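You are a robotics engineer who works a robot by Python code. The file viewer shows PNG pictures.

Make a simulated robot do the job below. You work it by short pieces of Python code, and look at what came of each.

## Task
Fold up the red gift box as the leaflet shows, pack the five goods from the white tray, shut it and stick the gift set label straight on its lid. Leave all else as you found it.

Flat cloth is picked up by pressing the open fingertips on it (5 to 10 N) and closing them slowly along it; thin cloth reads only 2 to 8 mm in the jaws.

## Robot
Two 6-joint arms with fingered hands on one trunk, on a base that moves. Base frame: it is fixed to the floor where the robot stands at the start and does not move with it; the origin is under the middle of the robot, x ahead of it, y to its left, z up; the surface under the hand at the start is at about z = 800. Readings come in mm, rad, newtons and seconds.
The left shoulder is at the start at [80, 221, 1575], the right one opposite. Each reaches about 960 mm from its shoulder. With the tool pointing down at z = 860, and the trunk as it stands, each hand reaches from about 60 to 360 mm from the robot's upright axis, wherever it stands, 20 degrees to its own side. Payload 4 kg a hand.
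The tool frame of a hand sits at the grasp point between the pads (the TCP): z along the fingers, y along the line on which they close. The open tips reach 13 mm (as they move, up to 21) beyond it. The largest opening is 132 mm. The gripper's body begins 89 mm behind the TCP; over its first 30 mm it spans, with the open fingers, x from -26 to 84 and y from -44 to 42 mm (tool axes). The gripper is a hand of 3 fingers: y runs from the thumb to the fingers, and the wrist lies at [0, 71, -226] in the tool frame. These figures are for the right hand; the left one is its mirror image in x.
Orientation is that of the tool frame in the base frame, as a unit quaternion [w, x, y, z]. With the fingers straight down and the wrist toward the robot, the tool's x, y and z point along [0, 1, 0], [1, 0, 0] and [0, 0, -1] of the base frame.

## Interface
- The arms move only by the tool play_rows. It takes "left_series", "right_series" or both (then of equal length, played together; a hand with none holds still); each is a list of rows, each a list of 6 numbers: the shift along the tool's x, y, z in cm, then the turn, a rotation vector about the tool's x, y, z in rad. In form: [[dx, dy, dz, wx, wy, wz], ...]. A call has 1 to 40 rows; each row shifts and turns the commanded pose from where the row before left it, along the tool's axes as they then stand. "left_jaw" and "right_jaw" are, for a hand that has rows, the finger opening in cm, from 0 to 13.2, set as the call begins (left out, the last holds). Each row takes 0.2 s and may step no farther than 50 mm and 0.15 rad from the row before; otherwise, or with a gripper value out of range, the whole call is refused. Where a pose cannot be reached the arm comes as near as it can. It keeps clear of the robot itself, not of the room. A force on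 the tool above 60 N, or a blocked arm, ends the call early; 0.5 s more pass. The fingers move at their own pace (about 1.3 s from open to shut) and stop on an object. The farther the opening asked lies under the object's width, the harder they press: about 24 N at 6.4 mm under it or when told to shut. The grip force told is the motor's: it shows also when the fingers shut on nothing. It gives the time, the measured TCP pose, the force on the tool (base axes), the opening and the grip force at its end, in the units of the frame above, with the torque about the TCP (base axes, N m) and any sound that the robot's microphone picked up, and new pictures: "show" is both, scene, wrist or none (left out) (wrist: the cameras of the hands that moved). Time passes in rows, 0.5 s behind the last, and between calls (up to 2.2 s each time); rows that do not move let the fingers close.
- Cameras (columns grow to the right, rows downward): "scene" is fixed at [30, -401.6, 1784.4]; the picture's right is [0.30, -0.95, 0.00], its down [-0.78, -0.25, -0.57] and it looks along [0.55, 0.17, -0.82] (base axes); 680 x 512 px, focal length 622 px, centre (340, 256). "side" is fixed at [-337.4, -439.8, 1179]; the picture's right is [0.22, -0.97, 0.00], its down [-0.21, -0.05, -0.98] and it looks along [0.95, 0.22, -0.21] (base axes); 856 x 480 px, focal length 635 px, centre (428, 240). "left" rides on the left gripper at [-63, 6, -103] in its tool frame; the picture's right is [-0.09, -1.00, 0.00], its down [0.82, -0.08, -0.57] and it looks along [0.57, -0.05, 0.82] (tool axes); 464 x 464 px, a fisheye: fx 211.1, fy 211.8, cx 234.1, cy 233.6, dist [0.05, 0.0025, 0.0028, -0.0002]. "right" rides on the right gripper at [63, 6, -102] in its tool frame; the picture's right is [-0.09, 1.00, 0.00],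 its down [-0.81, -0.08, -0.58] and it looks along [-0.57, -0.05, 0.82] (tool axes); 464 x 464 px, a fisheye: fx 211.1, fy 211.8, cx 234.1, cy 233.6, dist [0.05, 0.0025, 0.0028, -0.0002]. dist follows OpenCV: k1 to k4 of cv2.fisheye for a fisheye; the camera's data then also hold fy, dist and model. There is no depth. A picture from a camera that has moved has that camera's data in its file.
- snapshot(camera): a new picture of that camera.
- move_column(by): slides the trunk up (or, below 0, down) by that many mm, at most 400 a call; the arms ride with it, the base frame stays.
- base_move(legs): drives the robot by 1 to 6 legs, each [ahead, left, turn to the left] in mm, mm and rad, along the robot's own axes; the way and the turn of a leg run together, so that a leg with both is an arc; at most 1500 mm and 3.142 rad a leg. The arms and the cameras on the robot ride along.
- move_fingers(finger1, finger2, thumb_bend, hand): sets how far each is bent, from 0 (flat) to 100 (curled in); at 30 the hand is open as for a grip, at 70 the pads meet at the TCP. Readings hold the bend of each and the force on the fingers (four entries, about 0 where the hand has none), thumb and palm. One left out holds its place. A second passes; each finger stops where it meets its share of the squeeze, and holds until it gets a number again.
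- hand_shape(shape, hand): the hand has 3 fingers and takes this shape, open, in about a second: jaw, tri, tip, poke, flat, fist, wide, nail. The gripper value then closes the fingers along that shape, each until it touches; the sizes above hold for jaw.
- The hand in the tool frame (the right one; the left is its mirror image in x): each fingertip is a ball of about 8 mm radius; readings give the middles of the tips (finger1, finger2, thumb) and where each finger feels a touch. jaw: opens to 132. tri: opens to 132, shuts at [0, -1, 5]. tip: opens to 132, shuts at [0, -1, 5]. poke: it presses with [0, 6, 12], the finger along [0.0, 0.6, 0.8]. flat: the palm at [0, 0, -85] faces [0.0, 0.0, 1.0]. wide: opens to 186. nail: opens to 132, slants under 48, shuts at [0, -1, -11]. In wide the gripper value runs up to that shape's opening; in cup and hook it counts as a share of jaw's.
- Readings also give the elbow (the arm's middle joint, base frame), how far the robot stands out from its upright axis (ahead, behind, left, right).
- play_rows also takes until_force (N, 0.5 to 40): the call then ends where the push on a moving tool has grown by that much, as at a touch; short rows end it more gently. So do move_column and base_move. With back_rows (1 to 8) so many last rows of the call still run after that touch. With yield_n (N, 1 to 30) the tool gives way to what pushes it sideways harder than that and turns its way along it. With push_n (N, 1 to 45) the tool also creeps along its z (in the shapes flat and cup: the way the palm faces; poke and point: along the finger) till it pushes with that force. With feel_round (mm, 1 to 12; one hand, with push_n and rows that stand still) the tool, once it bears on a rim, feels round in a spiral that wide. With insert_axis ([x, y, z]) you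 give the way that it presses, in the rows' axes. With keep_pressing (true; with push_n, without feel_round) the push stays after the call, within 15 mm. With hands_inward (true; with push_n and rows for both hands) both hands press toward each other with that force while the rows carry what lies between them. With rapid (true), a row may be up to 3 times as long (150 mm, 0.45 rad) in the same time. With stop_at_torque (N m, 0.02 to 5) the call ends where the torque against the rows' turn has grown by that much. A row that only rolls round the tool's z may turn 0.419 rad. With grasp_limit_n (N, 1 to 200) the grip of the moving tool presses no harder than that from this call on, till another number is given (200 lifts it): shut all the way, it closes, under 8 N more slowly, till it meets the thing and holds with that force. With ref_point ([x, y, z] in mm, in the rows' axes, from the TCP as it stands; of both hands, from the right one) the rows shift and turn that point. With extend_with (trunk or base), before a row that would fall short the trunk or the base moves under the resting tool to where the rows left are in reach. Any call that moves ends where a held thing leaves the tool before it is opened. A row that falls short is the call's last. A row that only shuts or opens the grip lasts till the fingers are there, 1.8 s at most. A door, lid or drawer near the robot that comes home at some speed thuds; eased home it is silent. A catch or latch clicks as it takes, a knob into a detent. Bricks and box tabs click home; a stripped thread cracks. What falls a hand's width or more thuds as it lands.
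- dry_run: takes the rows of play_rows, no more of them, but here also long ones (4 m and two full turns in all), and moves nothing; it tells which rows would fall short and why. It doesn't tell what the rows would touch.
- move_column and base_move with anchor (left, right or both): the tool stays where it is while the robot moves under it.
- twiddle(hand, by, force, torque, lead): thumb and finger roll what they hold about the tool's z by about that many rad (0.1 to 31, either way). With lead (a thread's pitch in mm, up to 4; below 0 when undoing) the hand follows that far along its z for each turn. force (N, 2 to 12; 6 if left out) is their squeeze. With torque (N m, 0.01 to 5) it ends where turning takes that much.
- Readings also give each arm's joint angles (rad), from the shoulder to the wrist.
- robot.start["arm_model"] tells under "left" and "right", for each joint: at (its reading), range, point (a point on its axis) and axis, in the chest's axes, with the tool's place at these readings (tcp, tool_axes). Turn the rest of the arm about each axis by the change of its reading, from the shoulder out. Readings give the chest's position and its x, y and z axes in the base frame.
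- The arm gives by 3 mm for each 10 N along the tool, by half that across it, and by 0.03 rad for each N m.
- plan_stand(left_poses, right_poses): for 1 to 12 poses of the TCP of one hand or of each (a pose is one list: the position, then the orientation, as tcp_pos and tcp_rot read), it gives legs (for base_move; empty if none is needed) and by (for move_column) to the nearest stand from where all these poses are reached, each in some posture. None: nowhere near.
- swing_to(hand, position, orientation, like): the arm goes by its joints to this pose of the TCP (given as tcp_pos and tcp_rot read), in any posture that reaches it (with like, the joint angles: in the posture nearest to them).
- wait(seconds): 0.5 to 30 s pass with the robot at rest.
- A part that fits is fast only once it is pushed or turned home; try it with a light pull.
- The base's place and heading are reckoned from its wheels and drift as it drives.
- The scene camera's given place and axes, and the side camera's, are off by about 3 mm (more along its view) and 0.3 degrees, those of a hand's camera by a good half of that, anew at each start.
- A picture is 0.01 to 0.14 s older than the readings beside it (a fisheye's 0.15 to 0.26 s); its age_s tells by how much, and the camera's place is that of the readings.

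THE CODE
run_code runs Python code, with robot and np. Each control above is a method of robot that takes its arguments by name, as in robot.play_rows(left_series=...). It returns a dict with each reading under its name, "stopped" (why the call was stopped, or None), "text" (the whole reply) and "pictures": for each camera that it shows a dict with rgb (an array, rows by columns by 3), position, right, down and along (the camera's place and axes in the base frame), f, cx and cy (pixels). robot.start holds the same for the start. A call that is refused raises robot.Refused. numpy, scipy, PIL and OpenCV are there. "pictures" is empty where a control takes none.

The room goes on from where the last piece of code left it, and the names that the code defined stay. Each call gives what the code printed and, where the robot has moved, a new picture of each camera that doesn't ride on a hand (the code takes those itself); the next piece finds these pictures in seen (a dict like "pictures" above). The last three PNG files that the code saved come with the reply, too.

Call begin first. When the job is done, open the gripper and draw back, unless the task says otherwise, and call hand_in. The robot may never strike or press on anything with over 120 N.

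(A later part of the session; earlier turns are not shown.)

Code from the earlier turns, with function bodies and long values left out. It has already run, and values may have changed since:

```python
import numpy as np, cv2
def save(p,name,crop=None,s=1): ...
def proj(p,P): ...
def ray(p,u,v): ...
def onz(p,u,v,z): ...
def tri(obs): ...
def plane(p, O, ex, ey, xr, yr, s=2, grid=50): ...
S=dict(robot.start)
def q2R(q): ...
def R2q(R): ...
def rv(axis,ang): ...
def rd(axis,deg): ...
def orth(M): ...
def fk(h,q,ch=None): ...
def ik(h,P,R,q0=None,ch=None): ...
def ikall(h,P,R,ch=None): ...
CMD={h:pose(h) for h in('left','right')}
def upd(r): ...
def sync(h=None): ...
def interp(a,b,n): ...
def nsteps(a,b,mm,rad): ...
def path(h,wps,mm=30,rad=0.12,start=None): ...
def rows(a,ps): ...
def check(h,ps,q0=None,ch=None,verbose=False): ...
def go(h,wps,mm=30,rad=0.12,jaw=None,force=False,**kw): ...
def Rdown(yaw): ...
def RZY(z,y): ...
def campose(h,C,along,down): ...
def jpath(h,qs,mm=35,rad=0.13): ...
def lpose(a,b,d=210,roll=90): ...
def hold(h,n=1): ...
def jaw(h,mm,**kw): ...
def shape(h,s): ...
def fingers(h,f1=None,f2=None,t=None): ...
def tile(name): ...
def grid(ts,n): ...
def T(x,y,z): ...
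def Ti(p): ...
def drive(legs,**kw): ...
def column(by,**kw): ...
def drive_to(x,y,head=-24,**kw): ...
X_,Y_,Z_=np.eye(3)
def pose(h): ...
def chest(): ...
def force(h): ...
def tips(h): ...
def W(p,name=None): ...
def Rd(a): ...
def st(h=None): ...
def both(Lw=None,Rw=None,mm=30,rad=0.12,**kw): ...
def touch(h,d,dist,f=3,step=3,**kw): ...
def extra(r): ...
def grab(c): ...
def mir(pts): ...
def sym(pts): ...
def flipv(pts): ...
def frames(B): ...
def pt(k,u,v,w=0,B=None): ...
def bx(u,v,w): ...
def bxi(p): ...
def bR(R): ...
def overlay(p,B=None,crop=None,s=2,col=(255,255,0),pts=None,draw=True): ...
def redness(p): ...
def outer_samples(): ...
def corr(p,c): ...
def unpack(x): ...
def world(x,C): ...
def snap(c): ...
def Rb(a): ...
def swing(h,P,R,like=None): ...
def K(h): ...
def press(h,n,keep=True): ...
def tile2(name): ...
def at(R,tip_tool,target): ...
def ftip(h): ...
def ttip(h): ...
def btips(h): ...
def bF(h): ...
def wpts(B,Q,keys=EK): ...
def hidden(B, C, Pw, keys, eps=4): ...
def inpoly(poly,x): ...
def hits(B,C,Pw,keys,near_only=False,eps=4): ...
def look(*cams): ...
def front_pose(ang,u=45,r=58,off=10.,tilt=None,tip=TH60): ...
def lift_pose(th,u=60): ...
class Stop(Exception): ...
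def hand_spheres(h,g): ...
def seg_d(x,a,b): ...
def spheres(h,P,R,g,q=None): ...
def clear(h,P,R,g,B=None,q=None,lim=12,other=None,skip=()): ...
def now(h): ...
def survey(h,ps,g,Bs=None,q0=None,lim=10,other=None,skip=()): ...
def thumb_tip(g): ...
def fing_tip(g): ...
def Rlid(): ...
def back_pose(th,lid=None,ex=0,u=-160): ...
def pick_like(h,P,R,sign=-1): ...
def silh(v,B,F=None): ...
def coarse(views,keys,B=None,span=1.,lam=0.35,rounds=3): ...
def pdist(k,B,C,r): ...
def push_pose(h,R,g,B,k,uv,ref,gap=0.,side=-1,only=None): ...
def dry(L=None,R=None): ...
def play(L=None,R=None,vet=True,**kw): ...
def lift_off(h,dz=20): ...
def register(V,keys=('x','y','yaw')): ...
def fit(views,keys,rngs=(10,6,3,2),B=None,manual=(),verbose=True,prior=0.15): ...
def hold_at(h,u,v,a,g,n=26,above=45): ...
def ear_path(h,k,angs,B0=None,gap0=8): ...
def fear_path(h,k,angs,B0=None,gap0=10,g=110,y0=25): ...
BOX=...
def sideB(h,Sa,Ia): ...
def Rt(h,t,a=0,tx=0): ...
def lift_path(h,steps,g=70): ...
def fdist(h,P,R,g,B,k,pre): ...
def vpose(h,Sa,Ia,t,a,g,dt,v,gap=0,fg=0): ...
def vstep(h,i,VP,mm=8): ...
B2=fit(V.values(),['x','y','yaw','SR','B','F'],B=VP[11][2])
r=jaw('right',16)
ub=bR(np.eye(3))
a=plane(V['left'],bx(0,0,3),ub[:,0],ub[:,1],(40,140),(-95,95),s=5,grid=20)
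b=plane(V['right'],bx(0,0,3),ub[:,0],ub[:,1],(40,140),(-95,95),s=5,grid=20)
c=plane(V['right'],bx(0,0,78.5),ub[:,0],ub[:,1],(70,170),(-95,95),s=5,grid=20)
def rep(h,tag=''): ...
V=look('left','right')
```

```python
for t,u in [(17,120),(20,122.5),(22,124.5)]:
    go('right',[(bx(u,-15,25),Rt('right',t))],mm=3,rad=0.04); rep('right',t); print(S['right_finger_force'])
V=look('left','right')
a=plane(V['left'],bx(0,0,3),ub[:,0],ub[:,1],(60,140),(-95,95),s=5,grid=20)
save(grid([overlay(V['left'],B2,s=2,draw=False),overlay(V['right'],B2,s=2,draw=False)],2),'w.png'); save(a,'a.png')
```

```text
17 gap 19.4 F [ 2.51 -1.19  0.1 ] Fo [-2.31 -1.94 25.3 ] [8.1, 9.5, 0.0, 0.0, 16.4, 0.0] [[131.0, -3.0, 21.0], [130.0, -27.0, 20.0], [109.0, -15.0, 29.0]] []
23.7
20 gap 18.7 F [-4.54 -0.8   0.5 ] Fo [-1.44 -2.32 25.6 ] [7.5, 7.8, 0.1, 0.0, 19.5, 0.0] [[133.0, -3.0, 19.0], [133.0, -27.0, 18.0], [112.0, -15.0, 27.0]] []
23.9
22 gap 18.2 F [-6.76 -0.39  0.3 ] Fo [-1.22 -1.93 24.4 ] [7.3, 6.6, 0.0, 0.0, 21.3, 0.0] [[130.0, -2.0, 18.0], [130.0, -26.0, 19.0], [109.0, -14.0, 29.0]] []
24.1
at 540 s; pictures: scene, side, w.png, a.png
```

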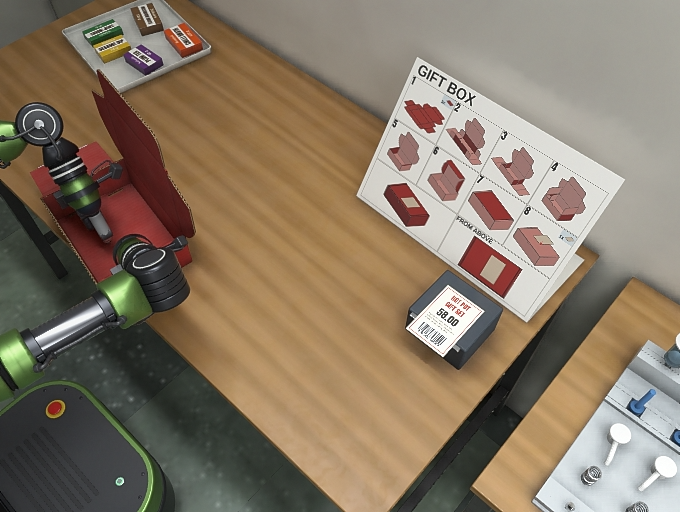

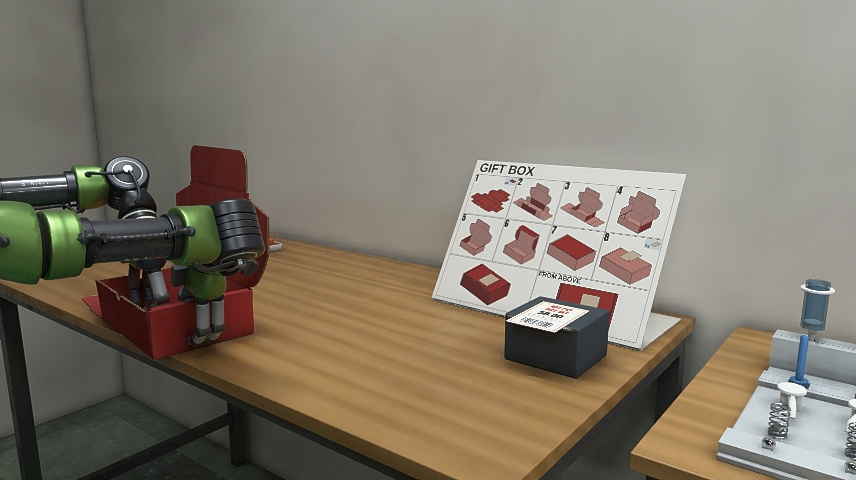

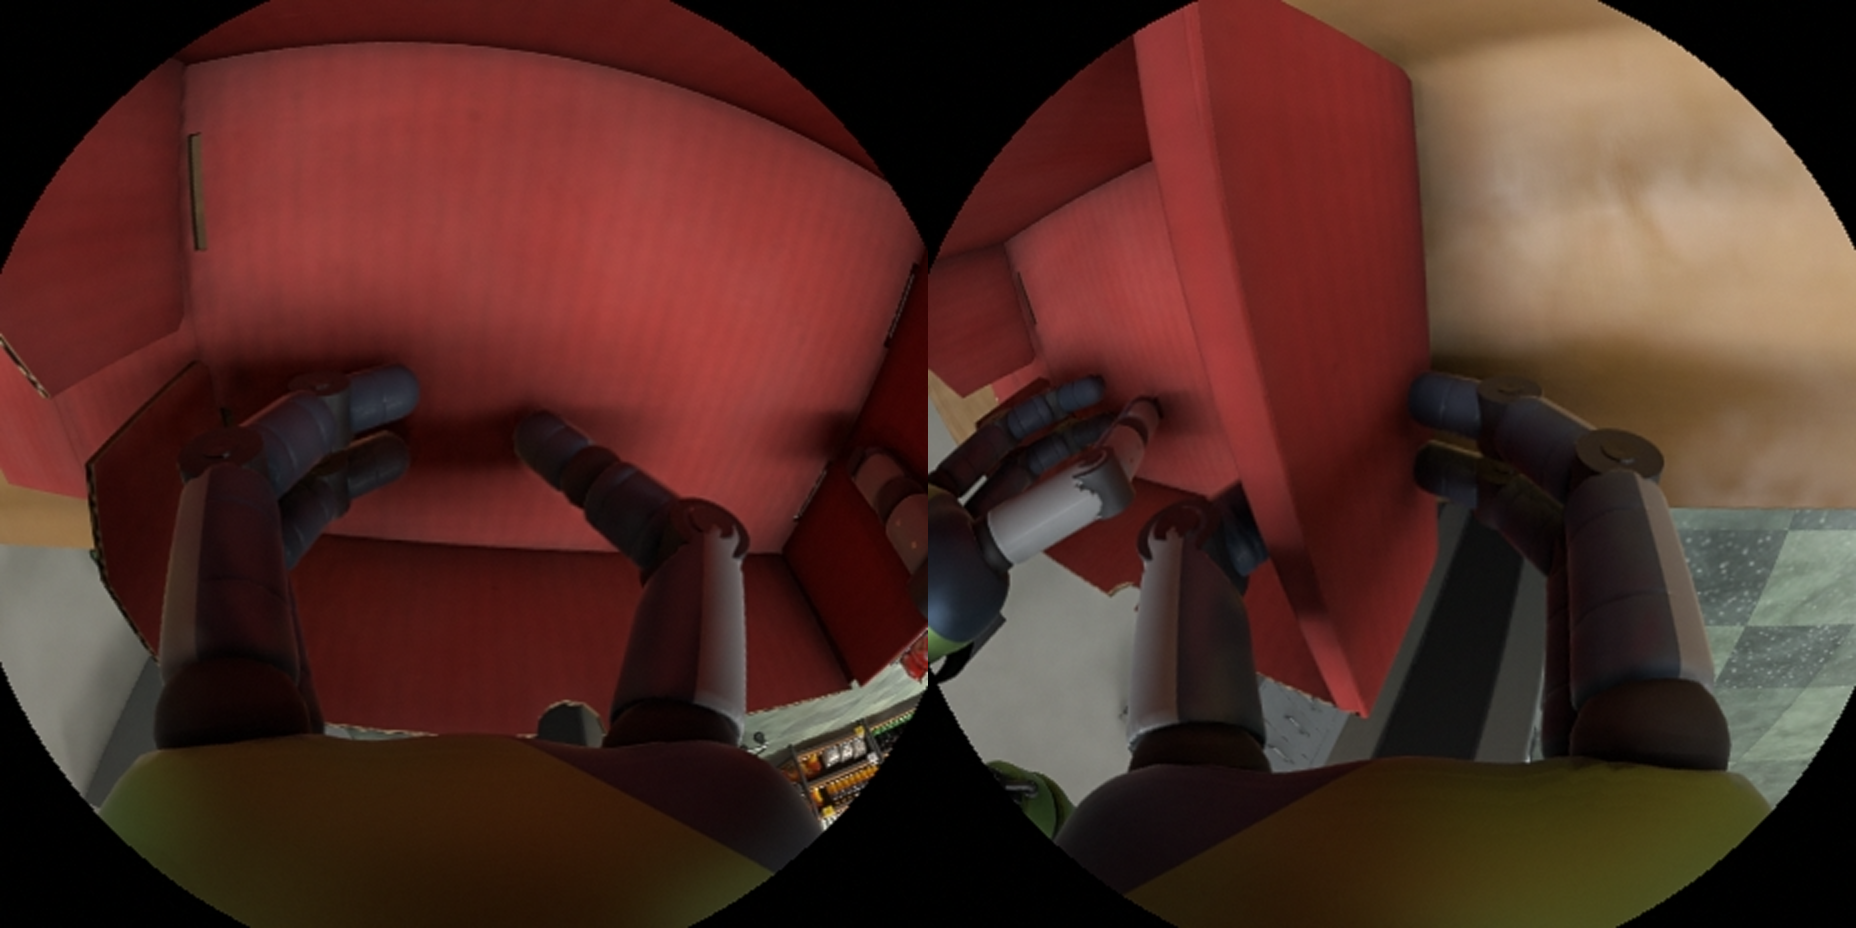

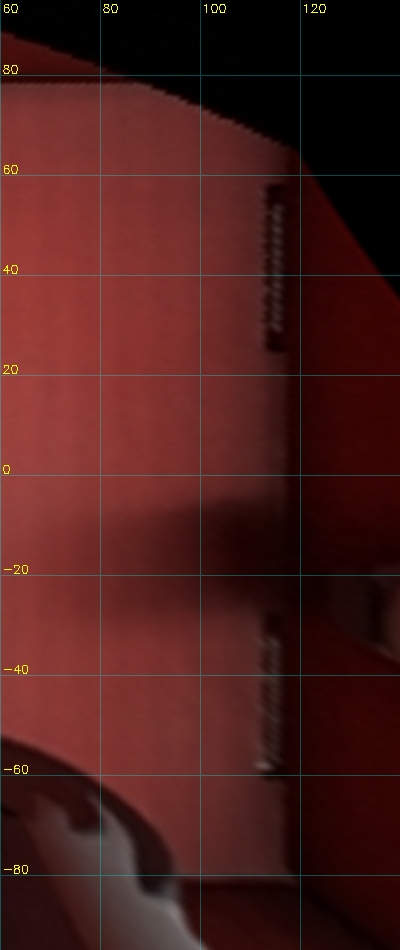

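```python
for t,u in [(17,123),(12,122.5),(7,122),(2,122)]:
    r=go('right',[(bx(u,-15,24.5),Rt('right',t))],mm=3,rad=0.04); rep('right',t)
print(r['text'][-900:])
V=look('left','right')
a=plane(V['left'],bx(0,0,3),ub[:,0],ub[:,1],(60,140),(-95,95),s=5,grid=20)
save(grid([overlay(V['left'],B2,s=2,draw=False),overlay(V['right'],B2,s=2,draw=False)],2),'w.png'); save(a,'a.png')
```

```text
17 gap 18.1 F [-5.65 -0.96  1.4 ] Fo [-2.25 -1.66 24.8 ] [6.7, 6.3, 0.0, 0.0, 17.9, 0.1] [[130.0, -2.0, 19.0], [130.0, -26.0, 19.0], [110.0, -14.0, 29.0]] []
12 gap 18.7 F [-4.27 -0.14  0.4 ] Fo [-2.73 -1.14 24.2 ] [7.3, 5.9, 0.1, 0.0, 18.1, 0.1] [[131.0, -2.0, 21.0], [131.0, -26.0, 21.0], [109.0, -14.0, 27.0]] []
7 gap 17.4 F [-5.46 -0.7   0.2 ] Fo [-2.27 -2.52 24.9 ] [6.6, 6.2, 0.0, 0.0, 18.5, 0.0] [[131.0, -2.0, 22.0], [131.0, -26.0, 21.0], [109.0, -14.0, 27.0]] []
2 gap 16.1 F [-5.69 -0.01 -0.4 ] Fo [-2.15 -1.47 24.9 ] [6.3, 6.4, 0.1, 0.0, 18.0, 0.0] [[131.0, -2.0, 21.0], [131.0, -26.0, 21.0], [110.0, -15.0, 25.0]] []
366.7, 548.8, 1075.7]
right_tcp_pos: [506.6, 128.7, 825.1]
right_tcp_rot: [-0.016, 0.956, -0.293, 0.003]
right_wrist_force: [3.2, 4.7, -0.4]
right_torque: [-0.04, 0.03, 0.03]
right_finger_gap: 16.1
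right_finger_force: 24.2
right_shape: jaw
right_bend: [69.0, 69.0, 66.0]
right_finger forces: [6.3, 6.4, 0.1, 0.0, 18.0, 0.0]
right_fingertips: [[11.9, 11.7, 4.1], [-12.4, 11.0, 4.1], [-0.6, -10.3, 0.7]]
right_touch: [[12.2, 4.5, 3.7], [-11.7, 4.8, 3.3], [-0.5, -3.3, -0.4]]
right_joint angles: [-0.084, -0.15, 0.0, 1.759, 0.712, -1.431, 1.792]
right_elbow: [137.6, 177.0, 1073.6]
right joints allow a turn about the tool's z of: [0.873, -0.873]
trunk travel left (down, up): [-702.0, 138.0]
robot x, y, heading: [174.9, 408.9, -0.422]
stands out: [524.0, 290.0, 311.0, 297.0]
chest position: [175.1, 406.6, 1448.9]
chest axes: [[0.9122, -0.4097, 0.0003], [0.4097, 0.9122, -0.0006], [0.0, 0.0007, 1.0]]
at 544 s; pictures: scene, side, w.png, a.png
```

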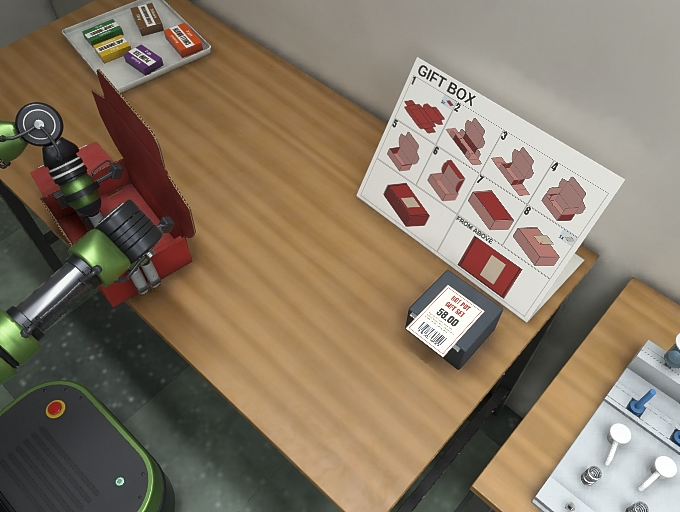

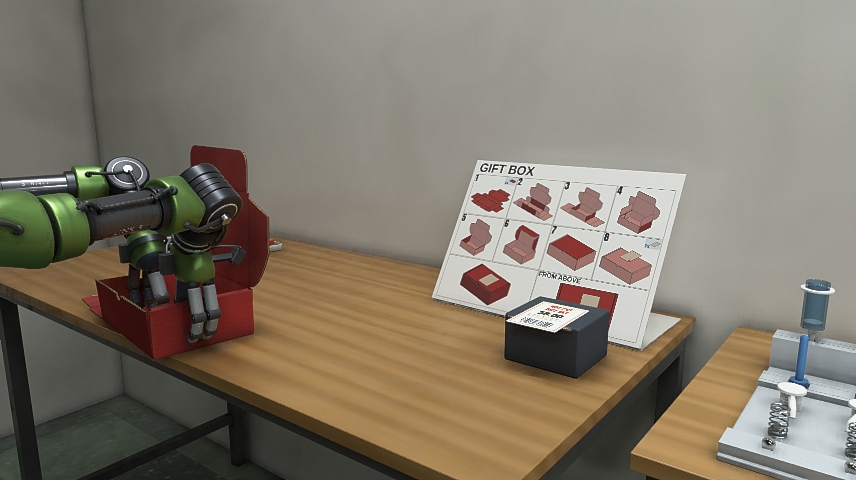

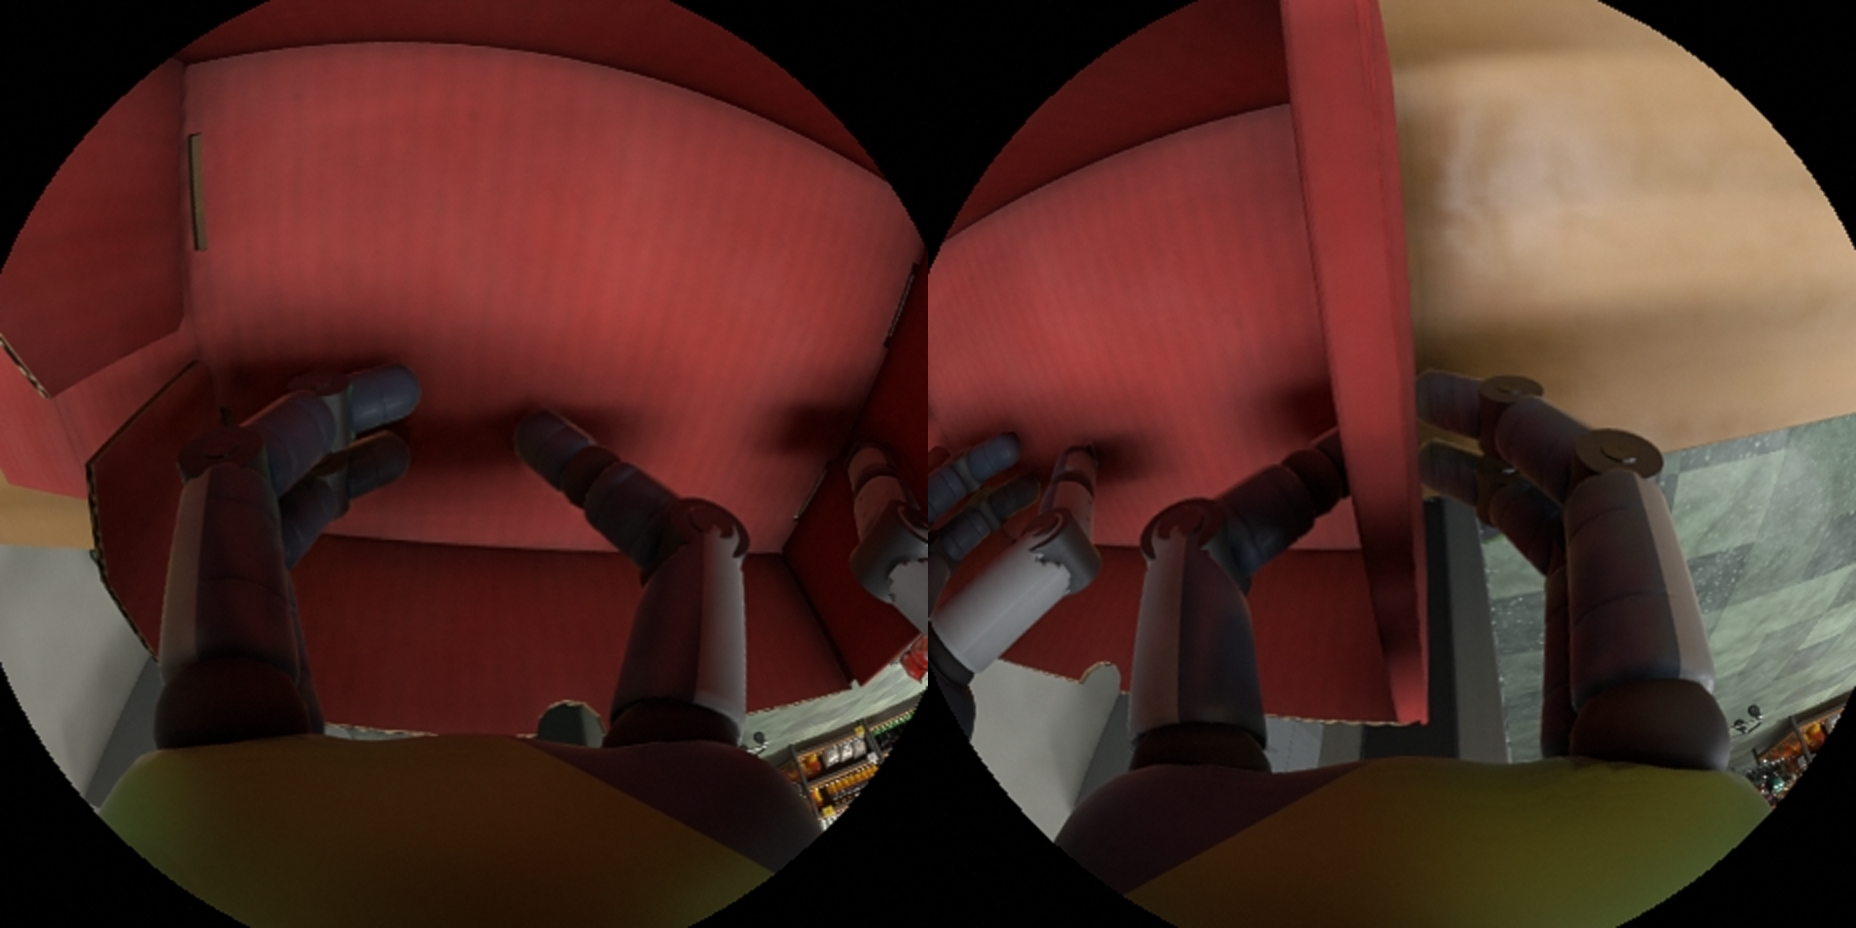

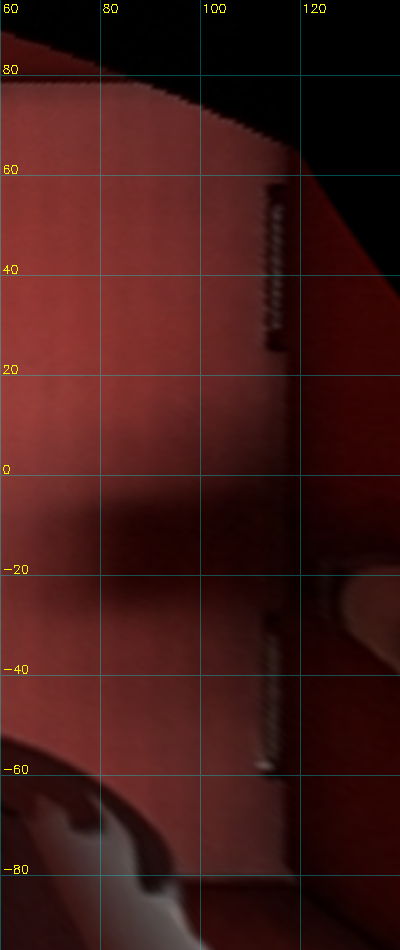

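```python
print(list(S.keys())[33:])
try: jaw('right',22)
except Stop as e: print(e)
rep('right','open22')
try: jaw('right',34)
except Stop as e: print(e)
rep('right','open34')
V=look('left','right')
a=plane(V['left'],bx(0,0,3),ub[:,0],ub[:,1],(60,140),(-95,95),s=5,grid=20)
save(grid([overlay(V['left'],B2,s=2,draw=False),overlay(V['right'],B2,s=2,draw=False)],2),'w.png'); save(a,'a.png')
```

```text
['arm_model', "right joints allow a turn about the tool's z of", 'left_mean force', 'right_mean force', "left joints allow a turn about the tool's z of", 'right_touch', 'stopped in row 13 (right hand)', 'left_touch', 'stopped in row 17 (left hand)', 'left_still pressing with', 'stopped in row 9 (right hand)', 'stopped in row 11 (left hand)', 'stopped in row 10 (right hand)', 'stopped in row 14 (left hand)', 'stopped in row 5 (left hand)', 'stopped in row 3 (left hand)', 'stopped in row 6 (left hand)', 'stopped in row 5 (right hand)', 'right_still pressing with', 'stopped in row 2 (right hand)', 'left hand out of reach, approached as far as the arm can', 'stopped in row 6 (right hand)', 'stopped in row 10 (left hand)', 'stopped in row 3 (right hand)']
  >> ['heard: click, click']
open22 gap 19.9 F [-0.47 -0.2  -0.2 ] Fo [-3.59 -1.49 25.4 ] [0.0, 0.0, 0.0, 0.0, 0.2, 0.1] [[134.0, -1.0, 21.0], [134.0, -26.0, 20.0], [107.0, -14.0, 26.0]] ['heard: click, click']
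  >> ['heard: click, click']
open34 gap 33.5 F [ 0.36 -0.36 -0.4 ] Fo [-3.58 -1.85 26.  ] [0.0, 0.0, 0.1, 0.1, 0.1, 0.1] [[143.0, -2.0, 19.0], [145.0, -26.0, 20.0], [94.0, -15.0, 21.0]] ['heard: click, click']
at 547 s; pictures: scene, side, w.png, a.png
```

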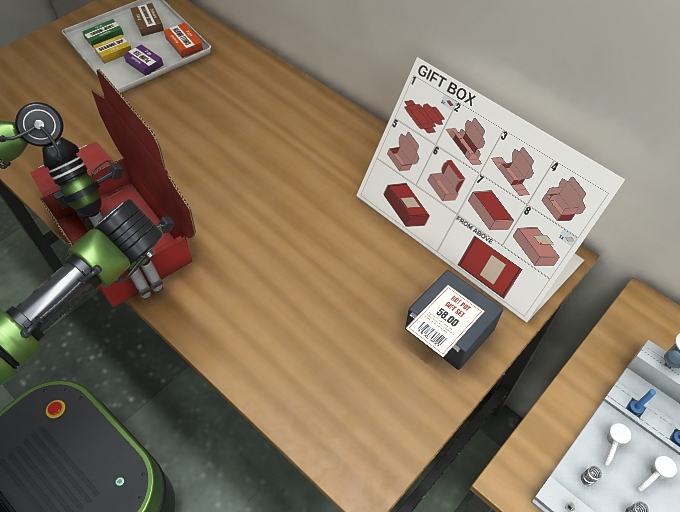

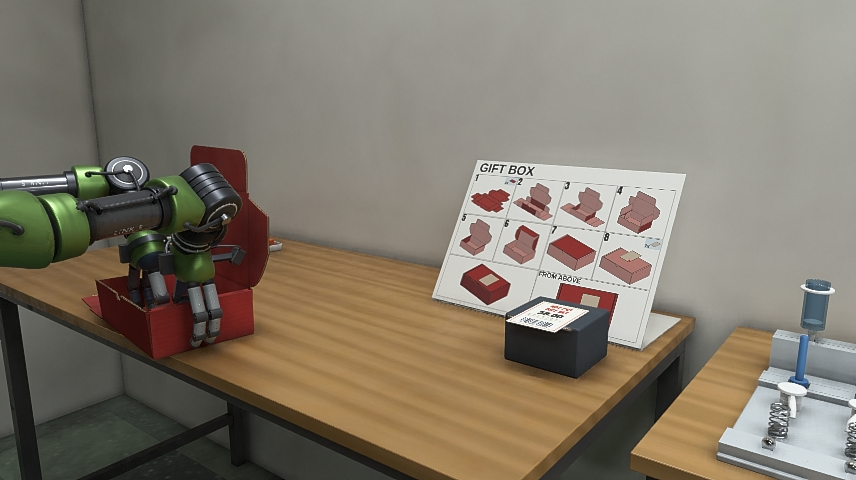

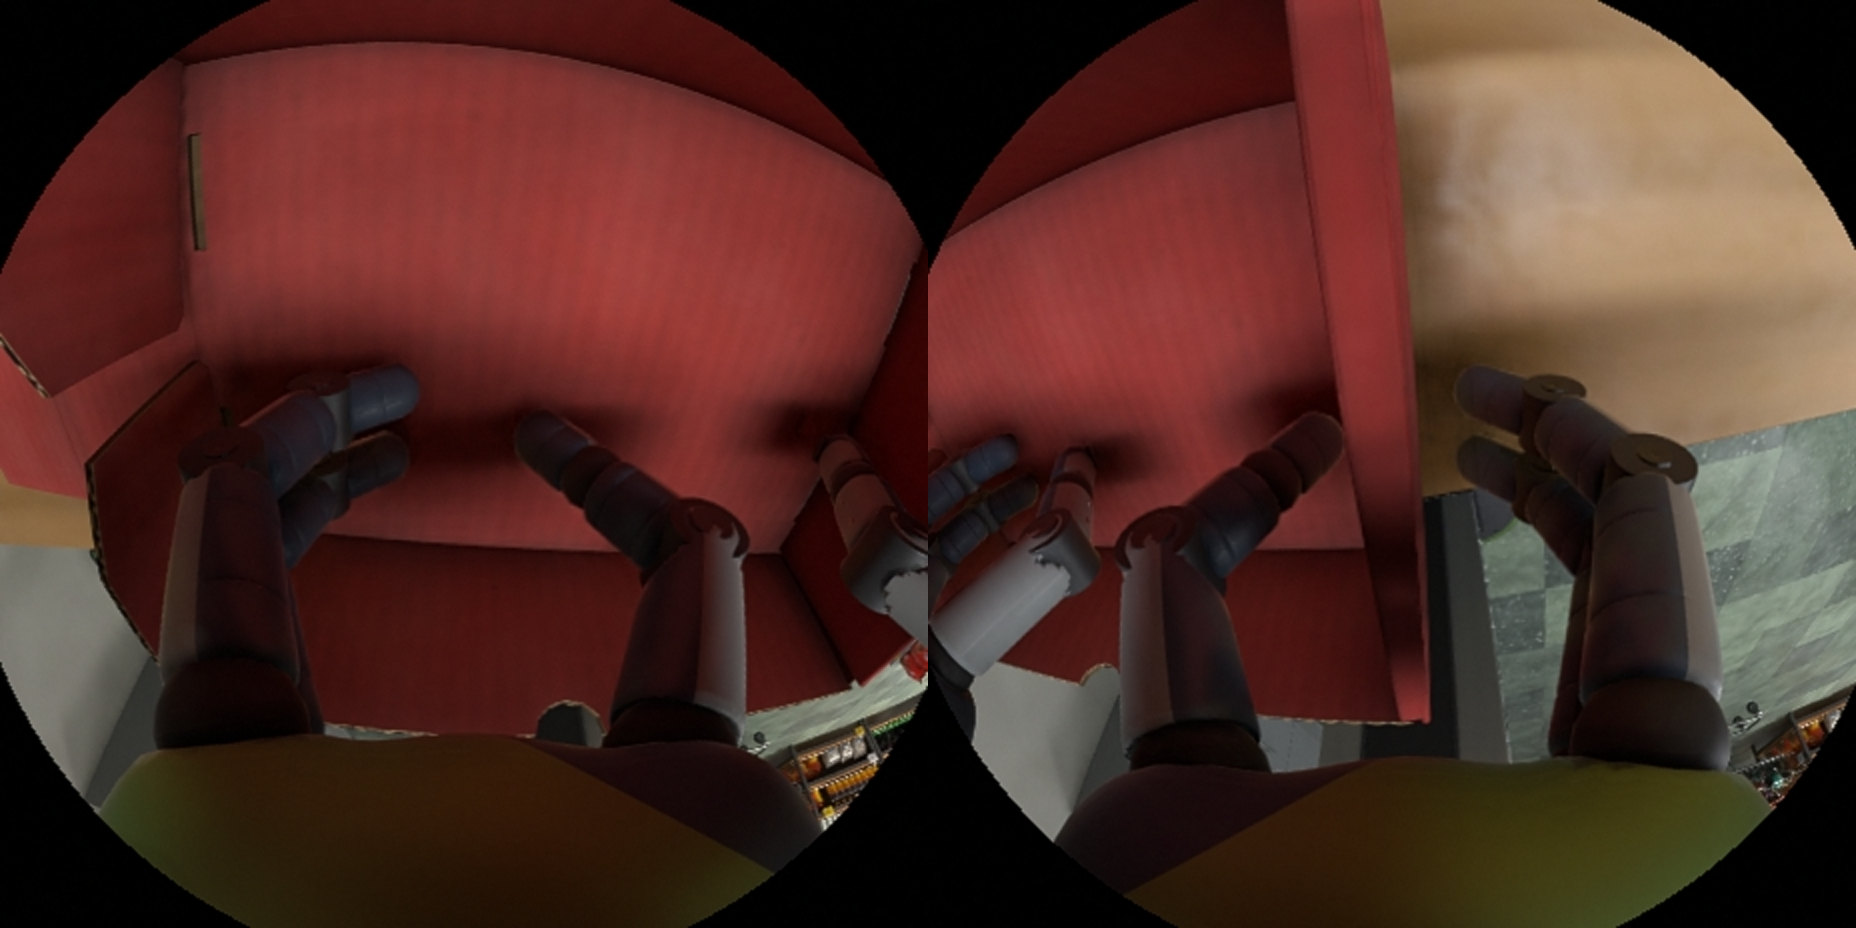

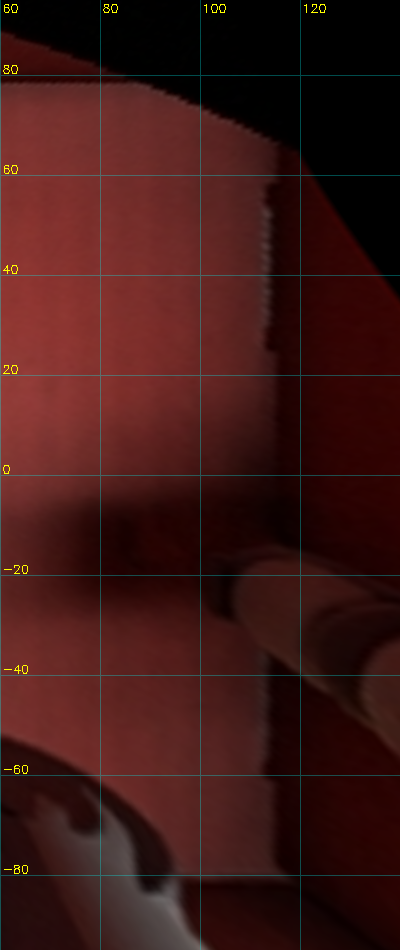

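```python
BOX.update(SR=90,IR=178)
r=upd(robot.wait(seconds=1)); print(extra(r))
sync('right')
go('right',[(bx(121,-15,105),Rt('right',0))],mm=20,jaw=45)
# view from inside
ps=path('right',[(bx(95,-25,115),Rt('right',-18))])
survey('right',ps,45,other=now('left'))
go('right',[ps[-1]])
V=look()
B2=fit(V.values(),['x','y','yaw','SR','B','F','lid'])
save(grid([overlay(V['left'],B2,s=2,draw=False),overlay(V['right'],B2,s=2,draw=False)],2),'w.png')
save(overlay(V['side'],B2,crop='auto',draw=False),'o.png')
a=plane(V['right'],bx(116,0,0),ub[:,1],Z_,(-95,95),(-20,90),s=6,grid=20);save(a,'a.png')
```

```text
[]
0 [112. -18. 108.] e0 m0.38 [-0.2 -0.1  2.   0.6 -1.6  2. ] {}
1 [104. -22. 112.] e0 m0.35 [-0.3 -0.1  2.   0.4 -1.7  2.1] {'t1-other': 9.5}
2 [ 95. -25. 115.] e0 m0.31 [-0.4 -0.   1.9  0.3 -1.7  2.2] {'t1-other': -2.6, 't2-other': -1.6}
fit {'x': (-438.6, 0.3), 'y': (446.0, 0.4), 'yaw': (-10.5, 0.1), 'SR': (89.7, 0.3), 'B': (87.4, 0.4), 'F': (85.9, 0.5), 'lid': (0.2, 0.5)} n [171, 148, 25, 65]
crop (61, 124, 287, 378) 4.3
at 550 s; pictures: scene, side, w.png, o.png, a.png
```

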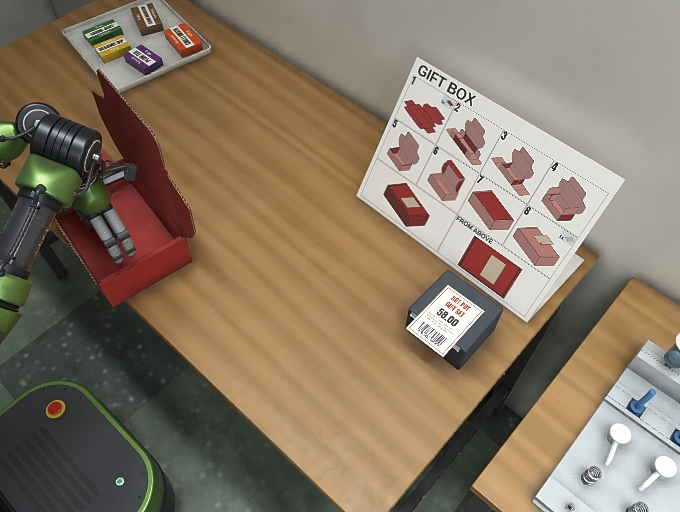

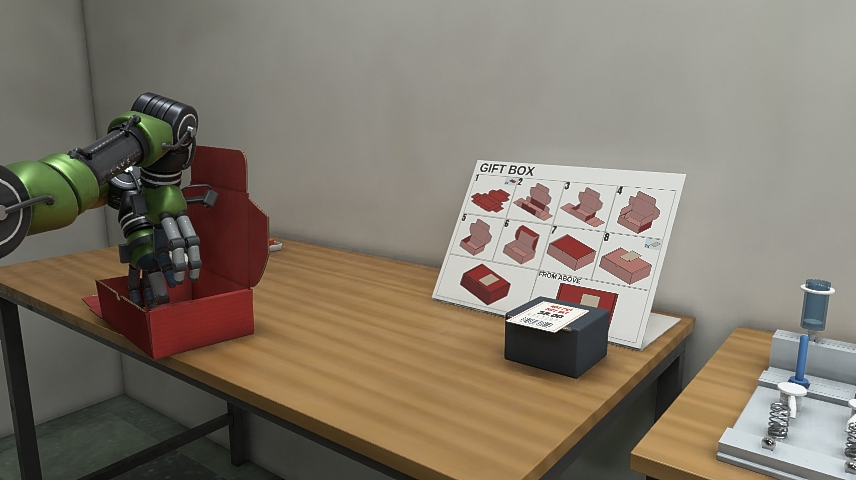

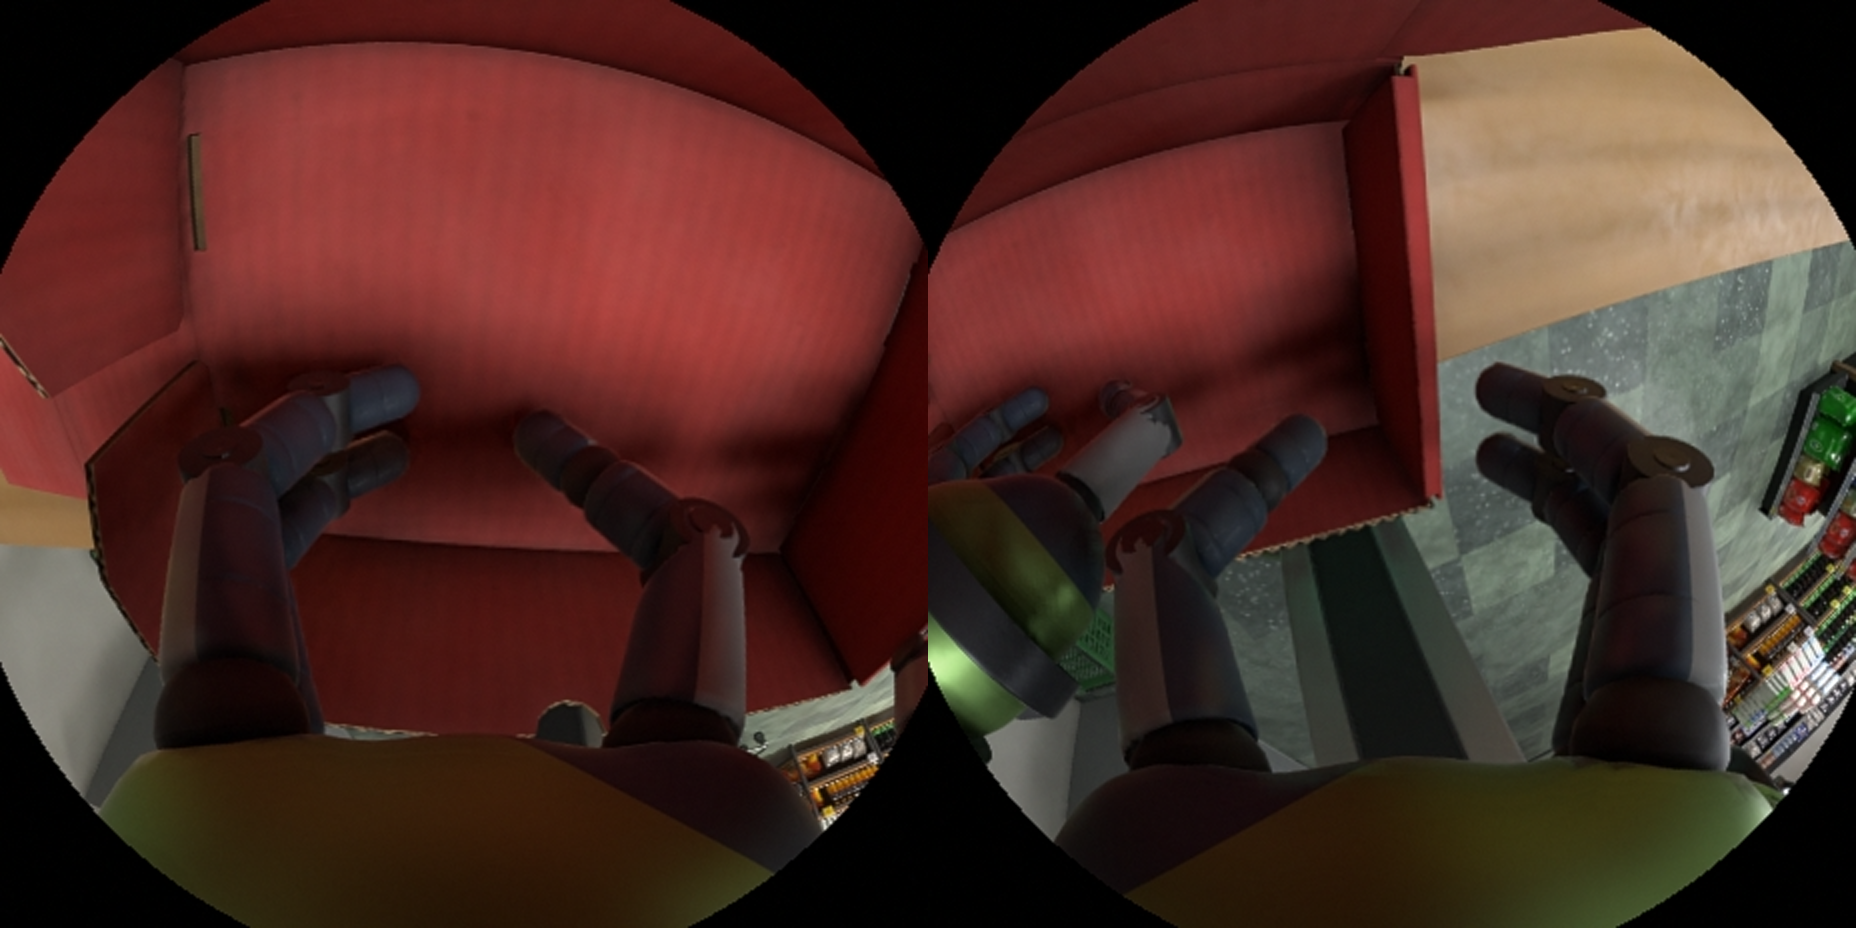

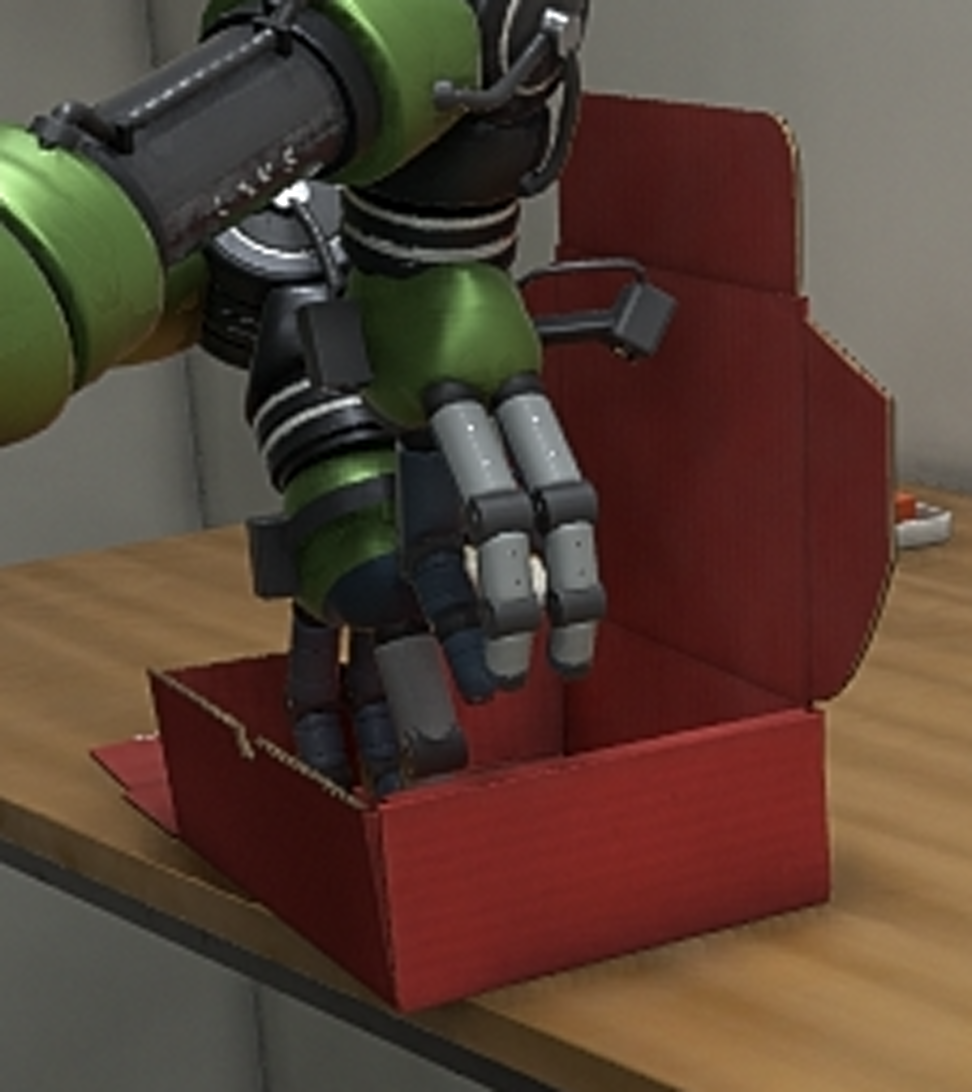

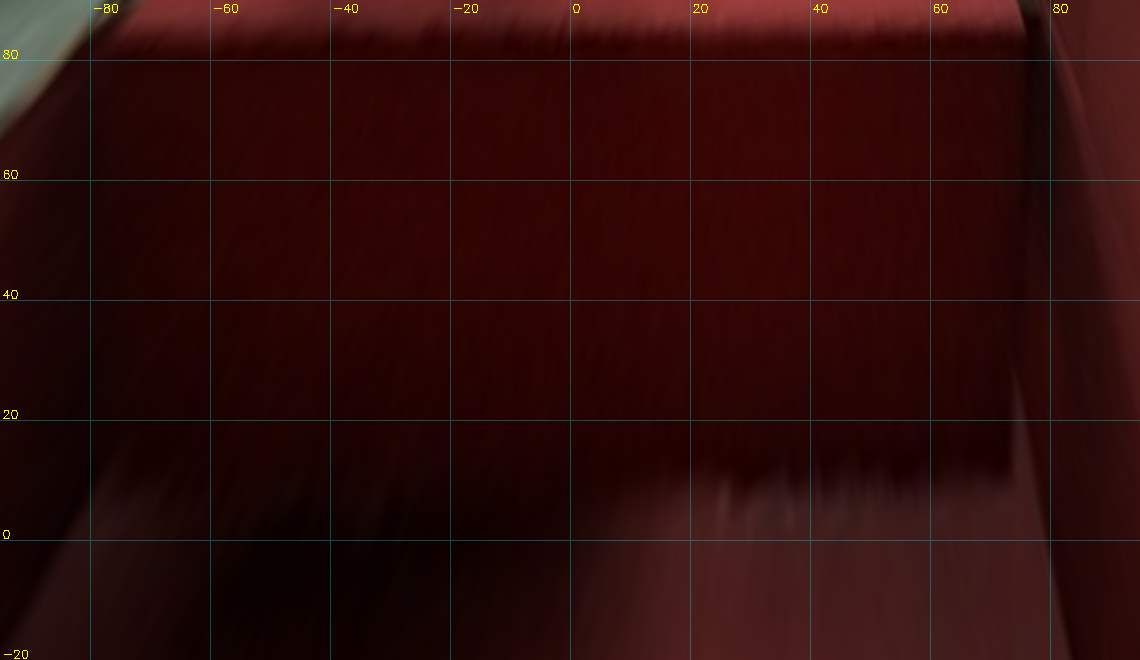

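```python
BOX.update({k:B2[k] for k in ('x','y','yaw','B','F','lid')})
go('right',[(bx(122,-18,110),Rt('right',0))],jaw=45)
lift_off('left',25)
go('left',[(bx(-38,-25,110),Rb(180)),(bx(-170,-50,135),Rb(180))])
go('right',[(bx(122,-18,45),Rt('right',0))],mm=20)
jaw('right',0,grasp_limit_n=12); rep('right','pinch')
def carry(h,B1,n=14,dz=0):
    # move held box from BOX to B1 on the table
    P,R=CMD[h]; c0=np.array([BOX['x'],BOX['y'],0]); c1=np.array([B1['x'],B1['y'],0]); ps=[]
    for f in np.linspace(0,1,n+1)[1:]:
        Rz=rd(Z_,f*(B1['yaw']-BOX['yaw'])); ps.append((c0+f*(c1-c0)+Rz@(P-c0)+[0,0,dz],Rz@R))
    return ps
B1={**BOX,'x':-448,'y':445,'yaw':10.5}
ps=carry('right',B1); print(check('right',ps))
play(R=ps); rep('right','moved')
BOX.update(B1)
try: jaw('right',40,grasp_limit_n=200)
except Stop as e: print(e)
go('right',[(bx(122,-18,110),Rt('right',0))],mm=20)
V=look()
B2=fit(V.values(),['x','y','yaw','B','F','lid'])
save(grid([overlay(V['left'],B2,s=2),overlay(V['right'],B2,s=2)],2),'w.png')
```

```text
>> stopped in row 3 (left hand): the held thing left the tool; the commanded pose is now the measured one []
pinch gap 7.5 F [-0.89 -0.12  0.6 ] Fo [ 1.05  0.24 -0.7 ] [5.3, 5.0, 0.0, 0.0, 10.3, 0.0] [[132.0, -6.0, 41.0], [131.0, -30.0, 42.0], [109.0, -19.0, 44.0]] []
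{'err': np.float64(0.0), 'margin': np.float64(0.3), 'jump': np.float64(0.04), 'q': array([-0.09,  0.03,  0.  ,  1.63,  0.7 , -1.7 ,  1.56])}
moved gap 7.6 F [ 0.01 -0.72 -0.2 ] Fo [ 0.61 -0.19 -0.4 ] [6.9, 4.0, 0.0, 0.0, 10.8, 0.0] [[119.0, 38.0, 40.0], [126.0, 16.0, 41.0], [102.0, 19.0, 42.0]] []
fit {'x': (-444.6, 0.2), 'y': (450.3, 0.3), 'yaw': (7.1, 0.1), 'B': (88.0, 0.4), 'F': (85.9, 0.5), 'lid': (-0.8, 0.5)} n [217, 176, 59, 103]
at 566 s; pictures: scene, side, w.png
```

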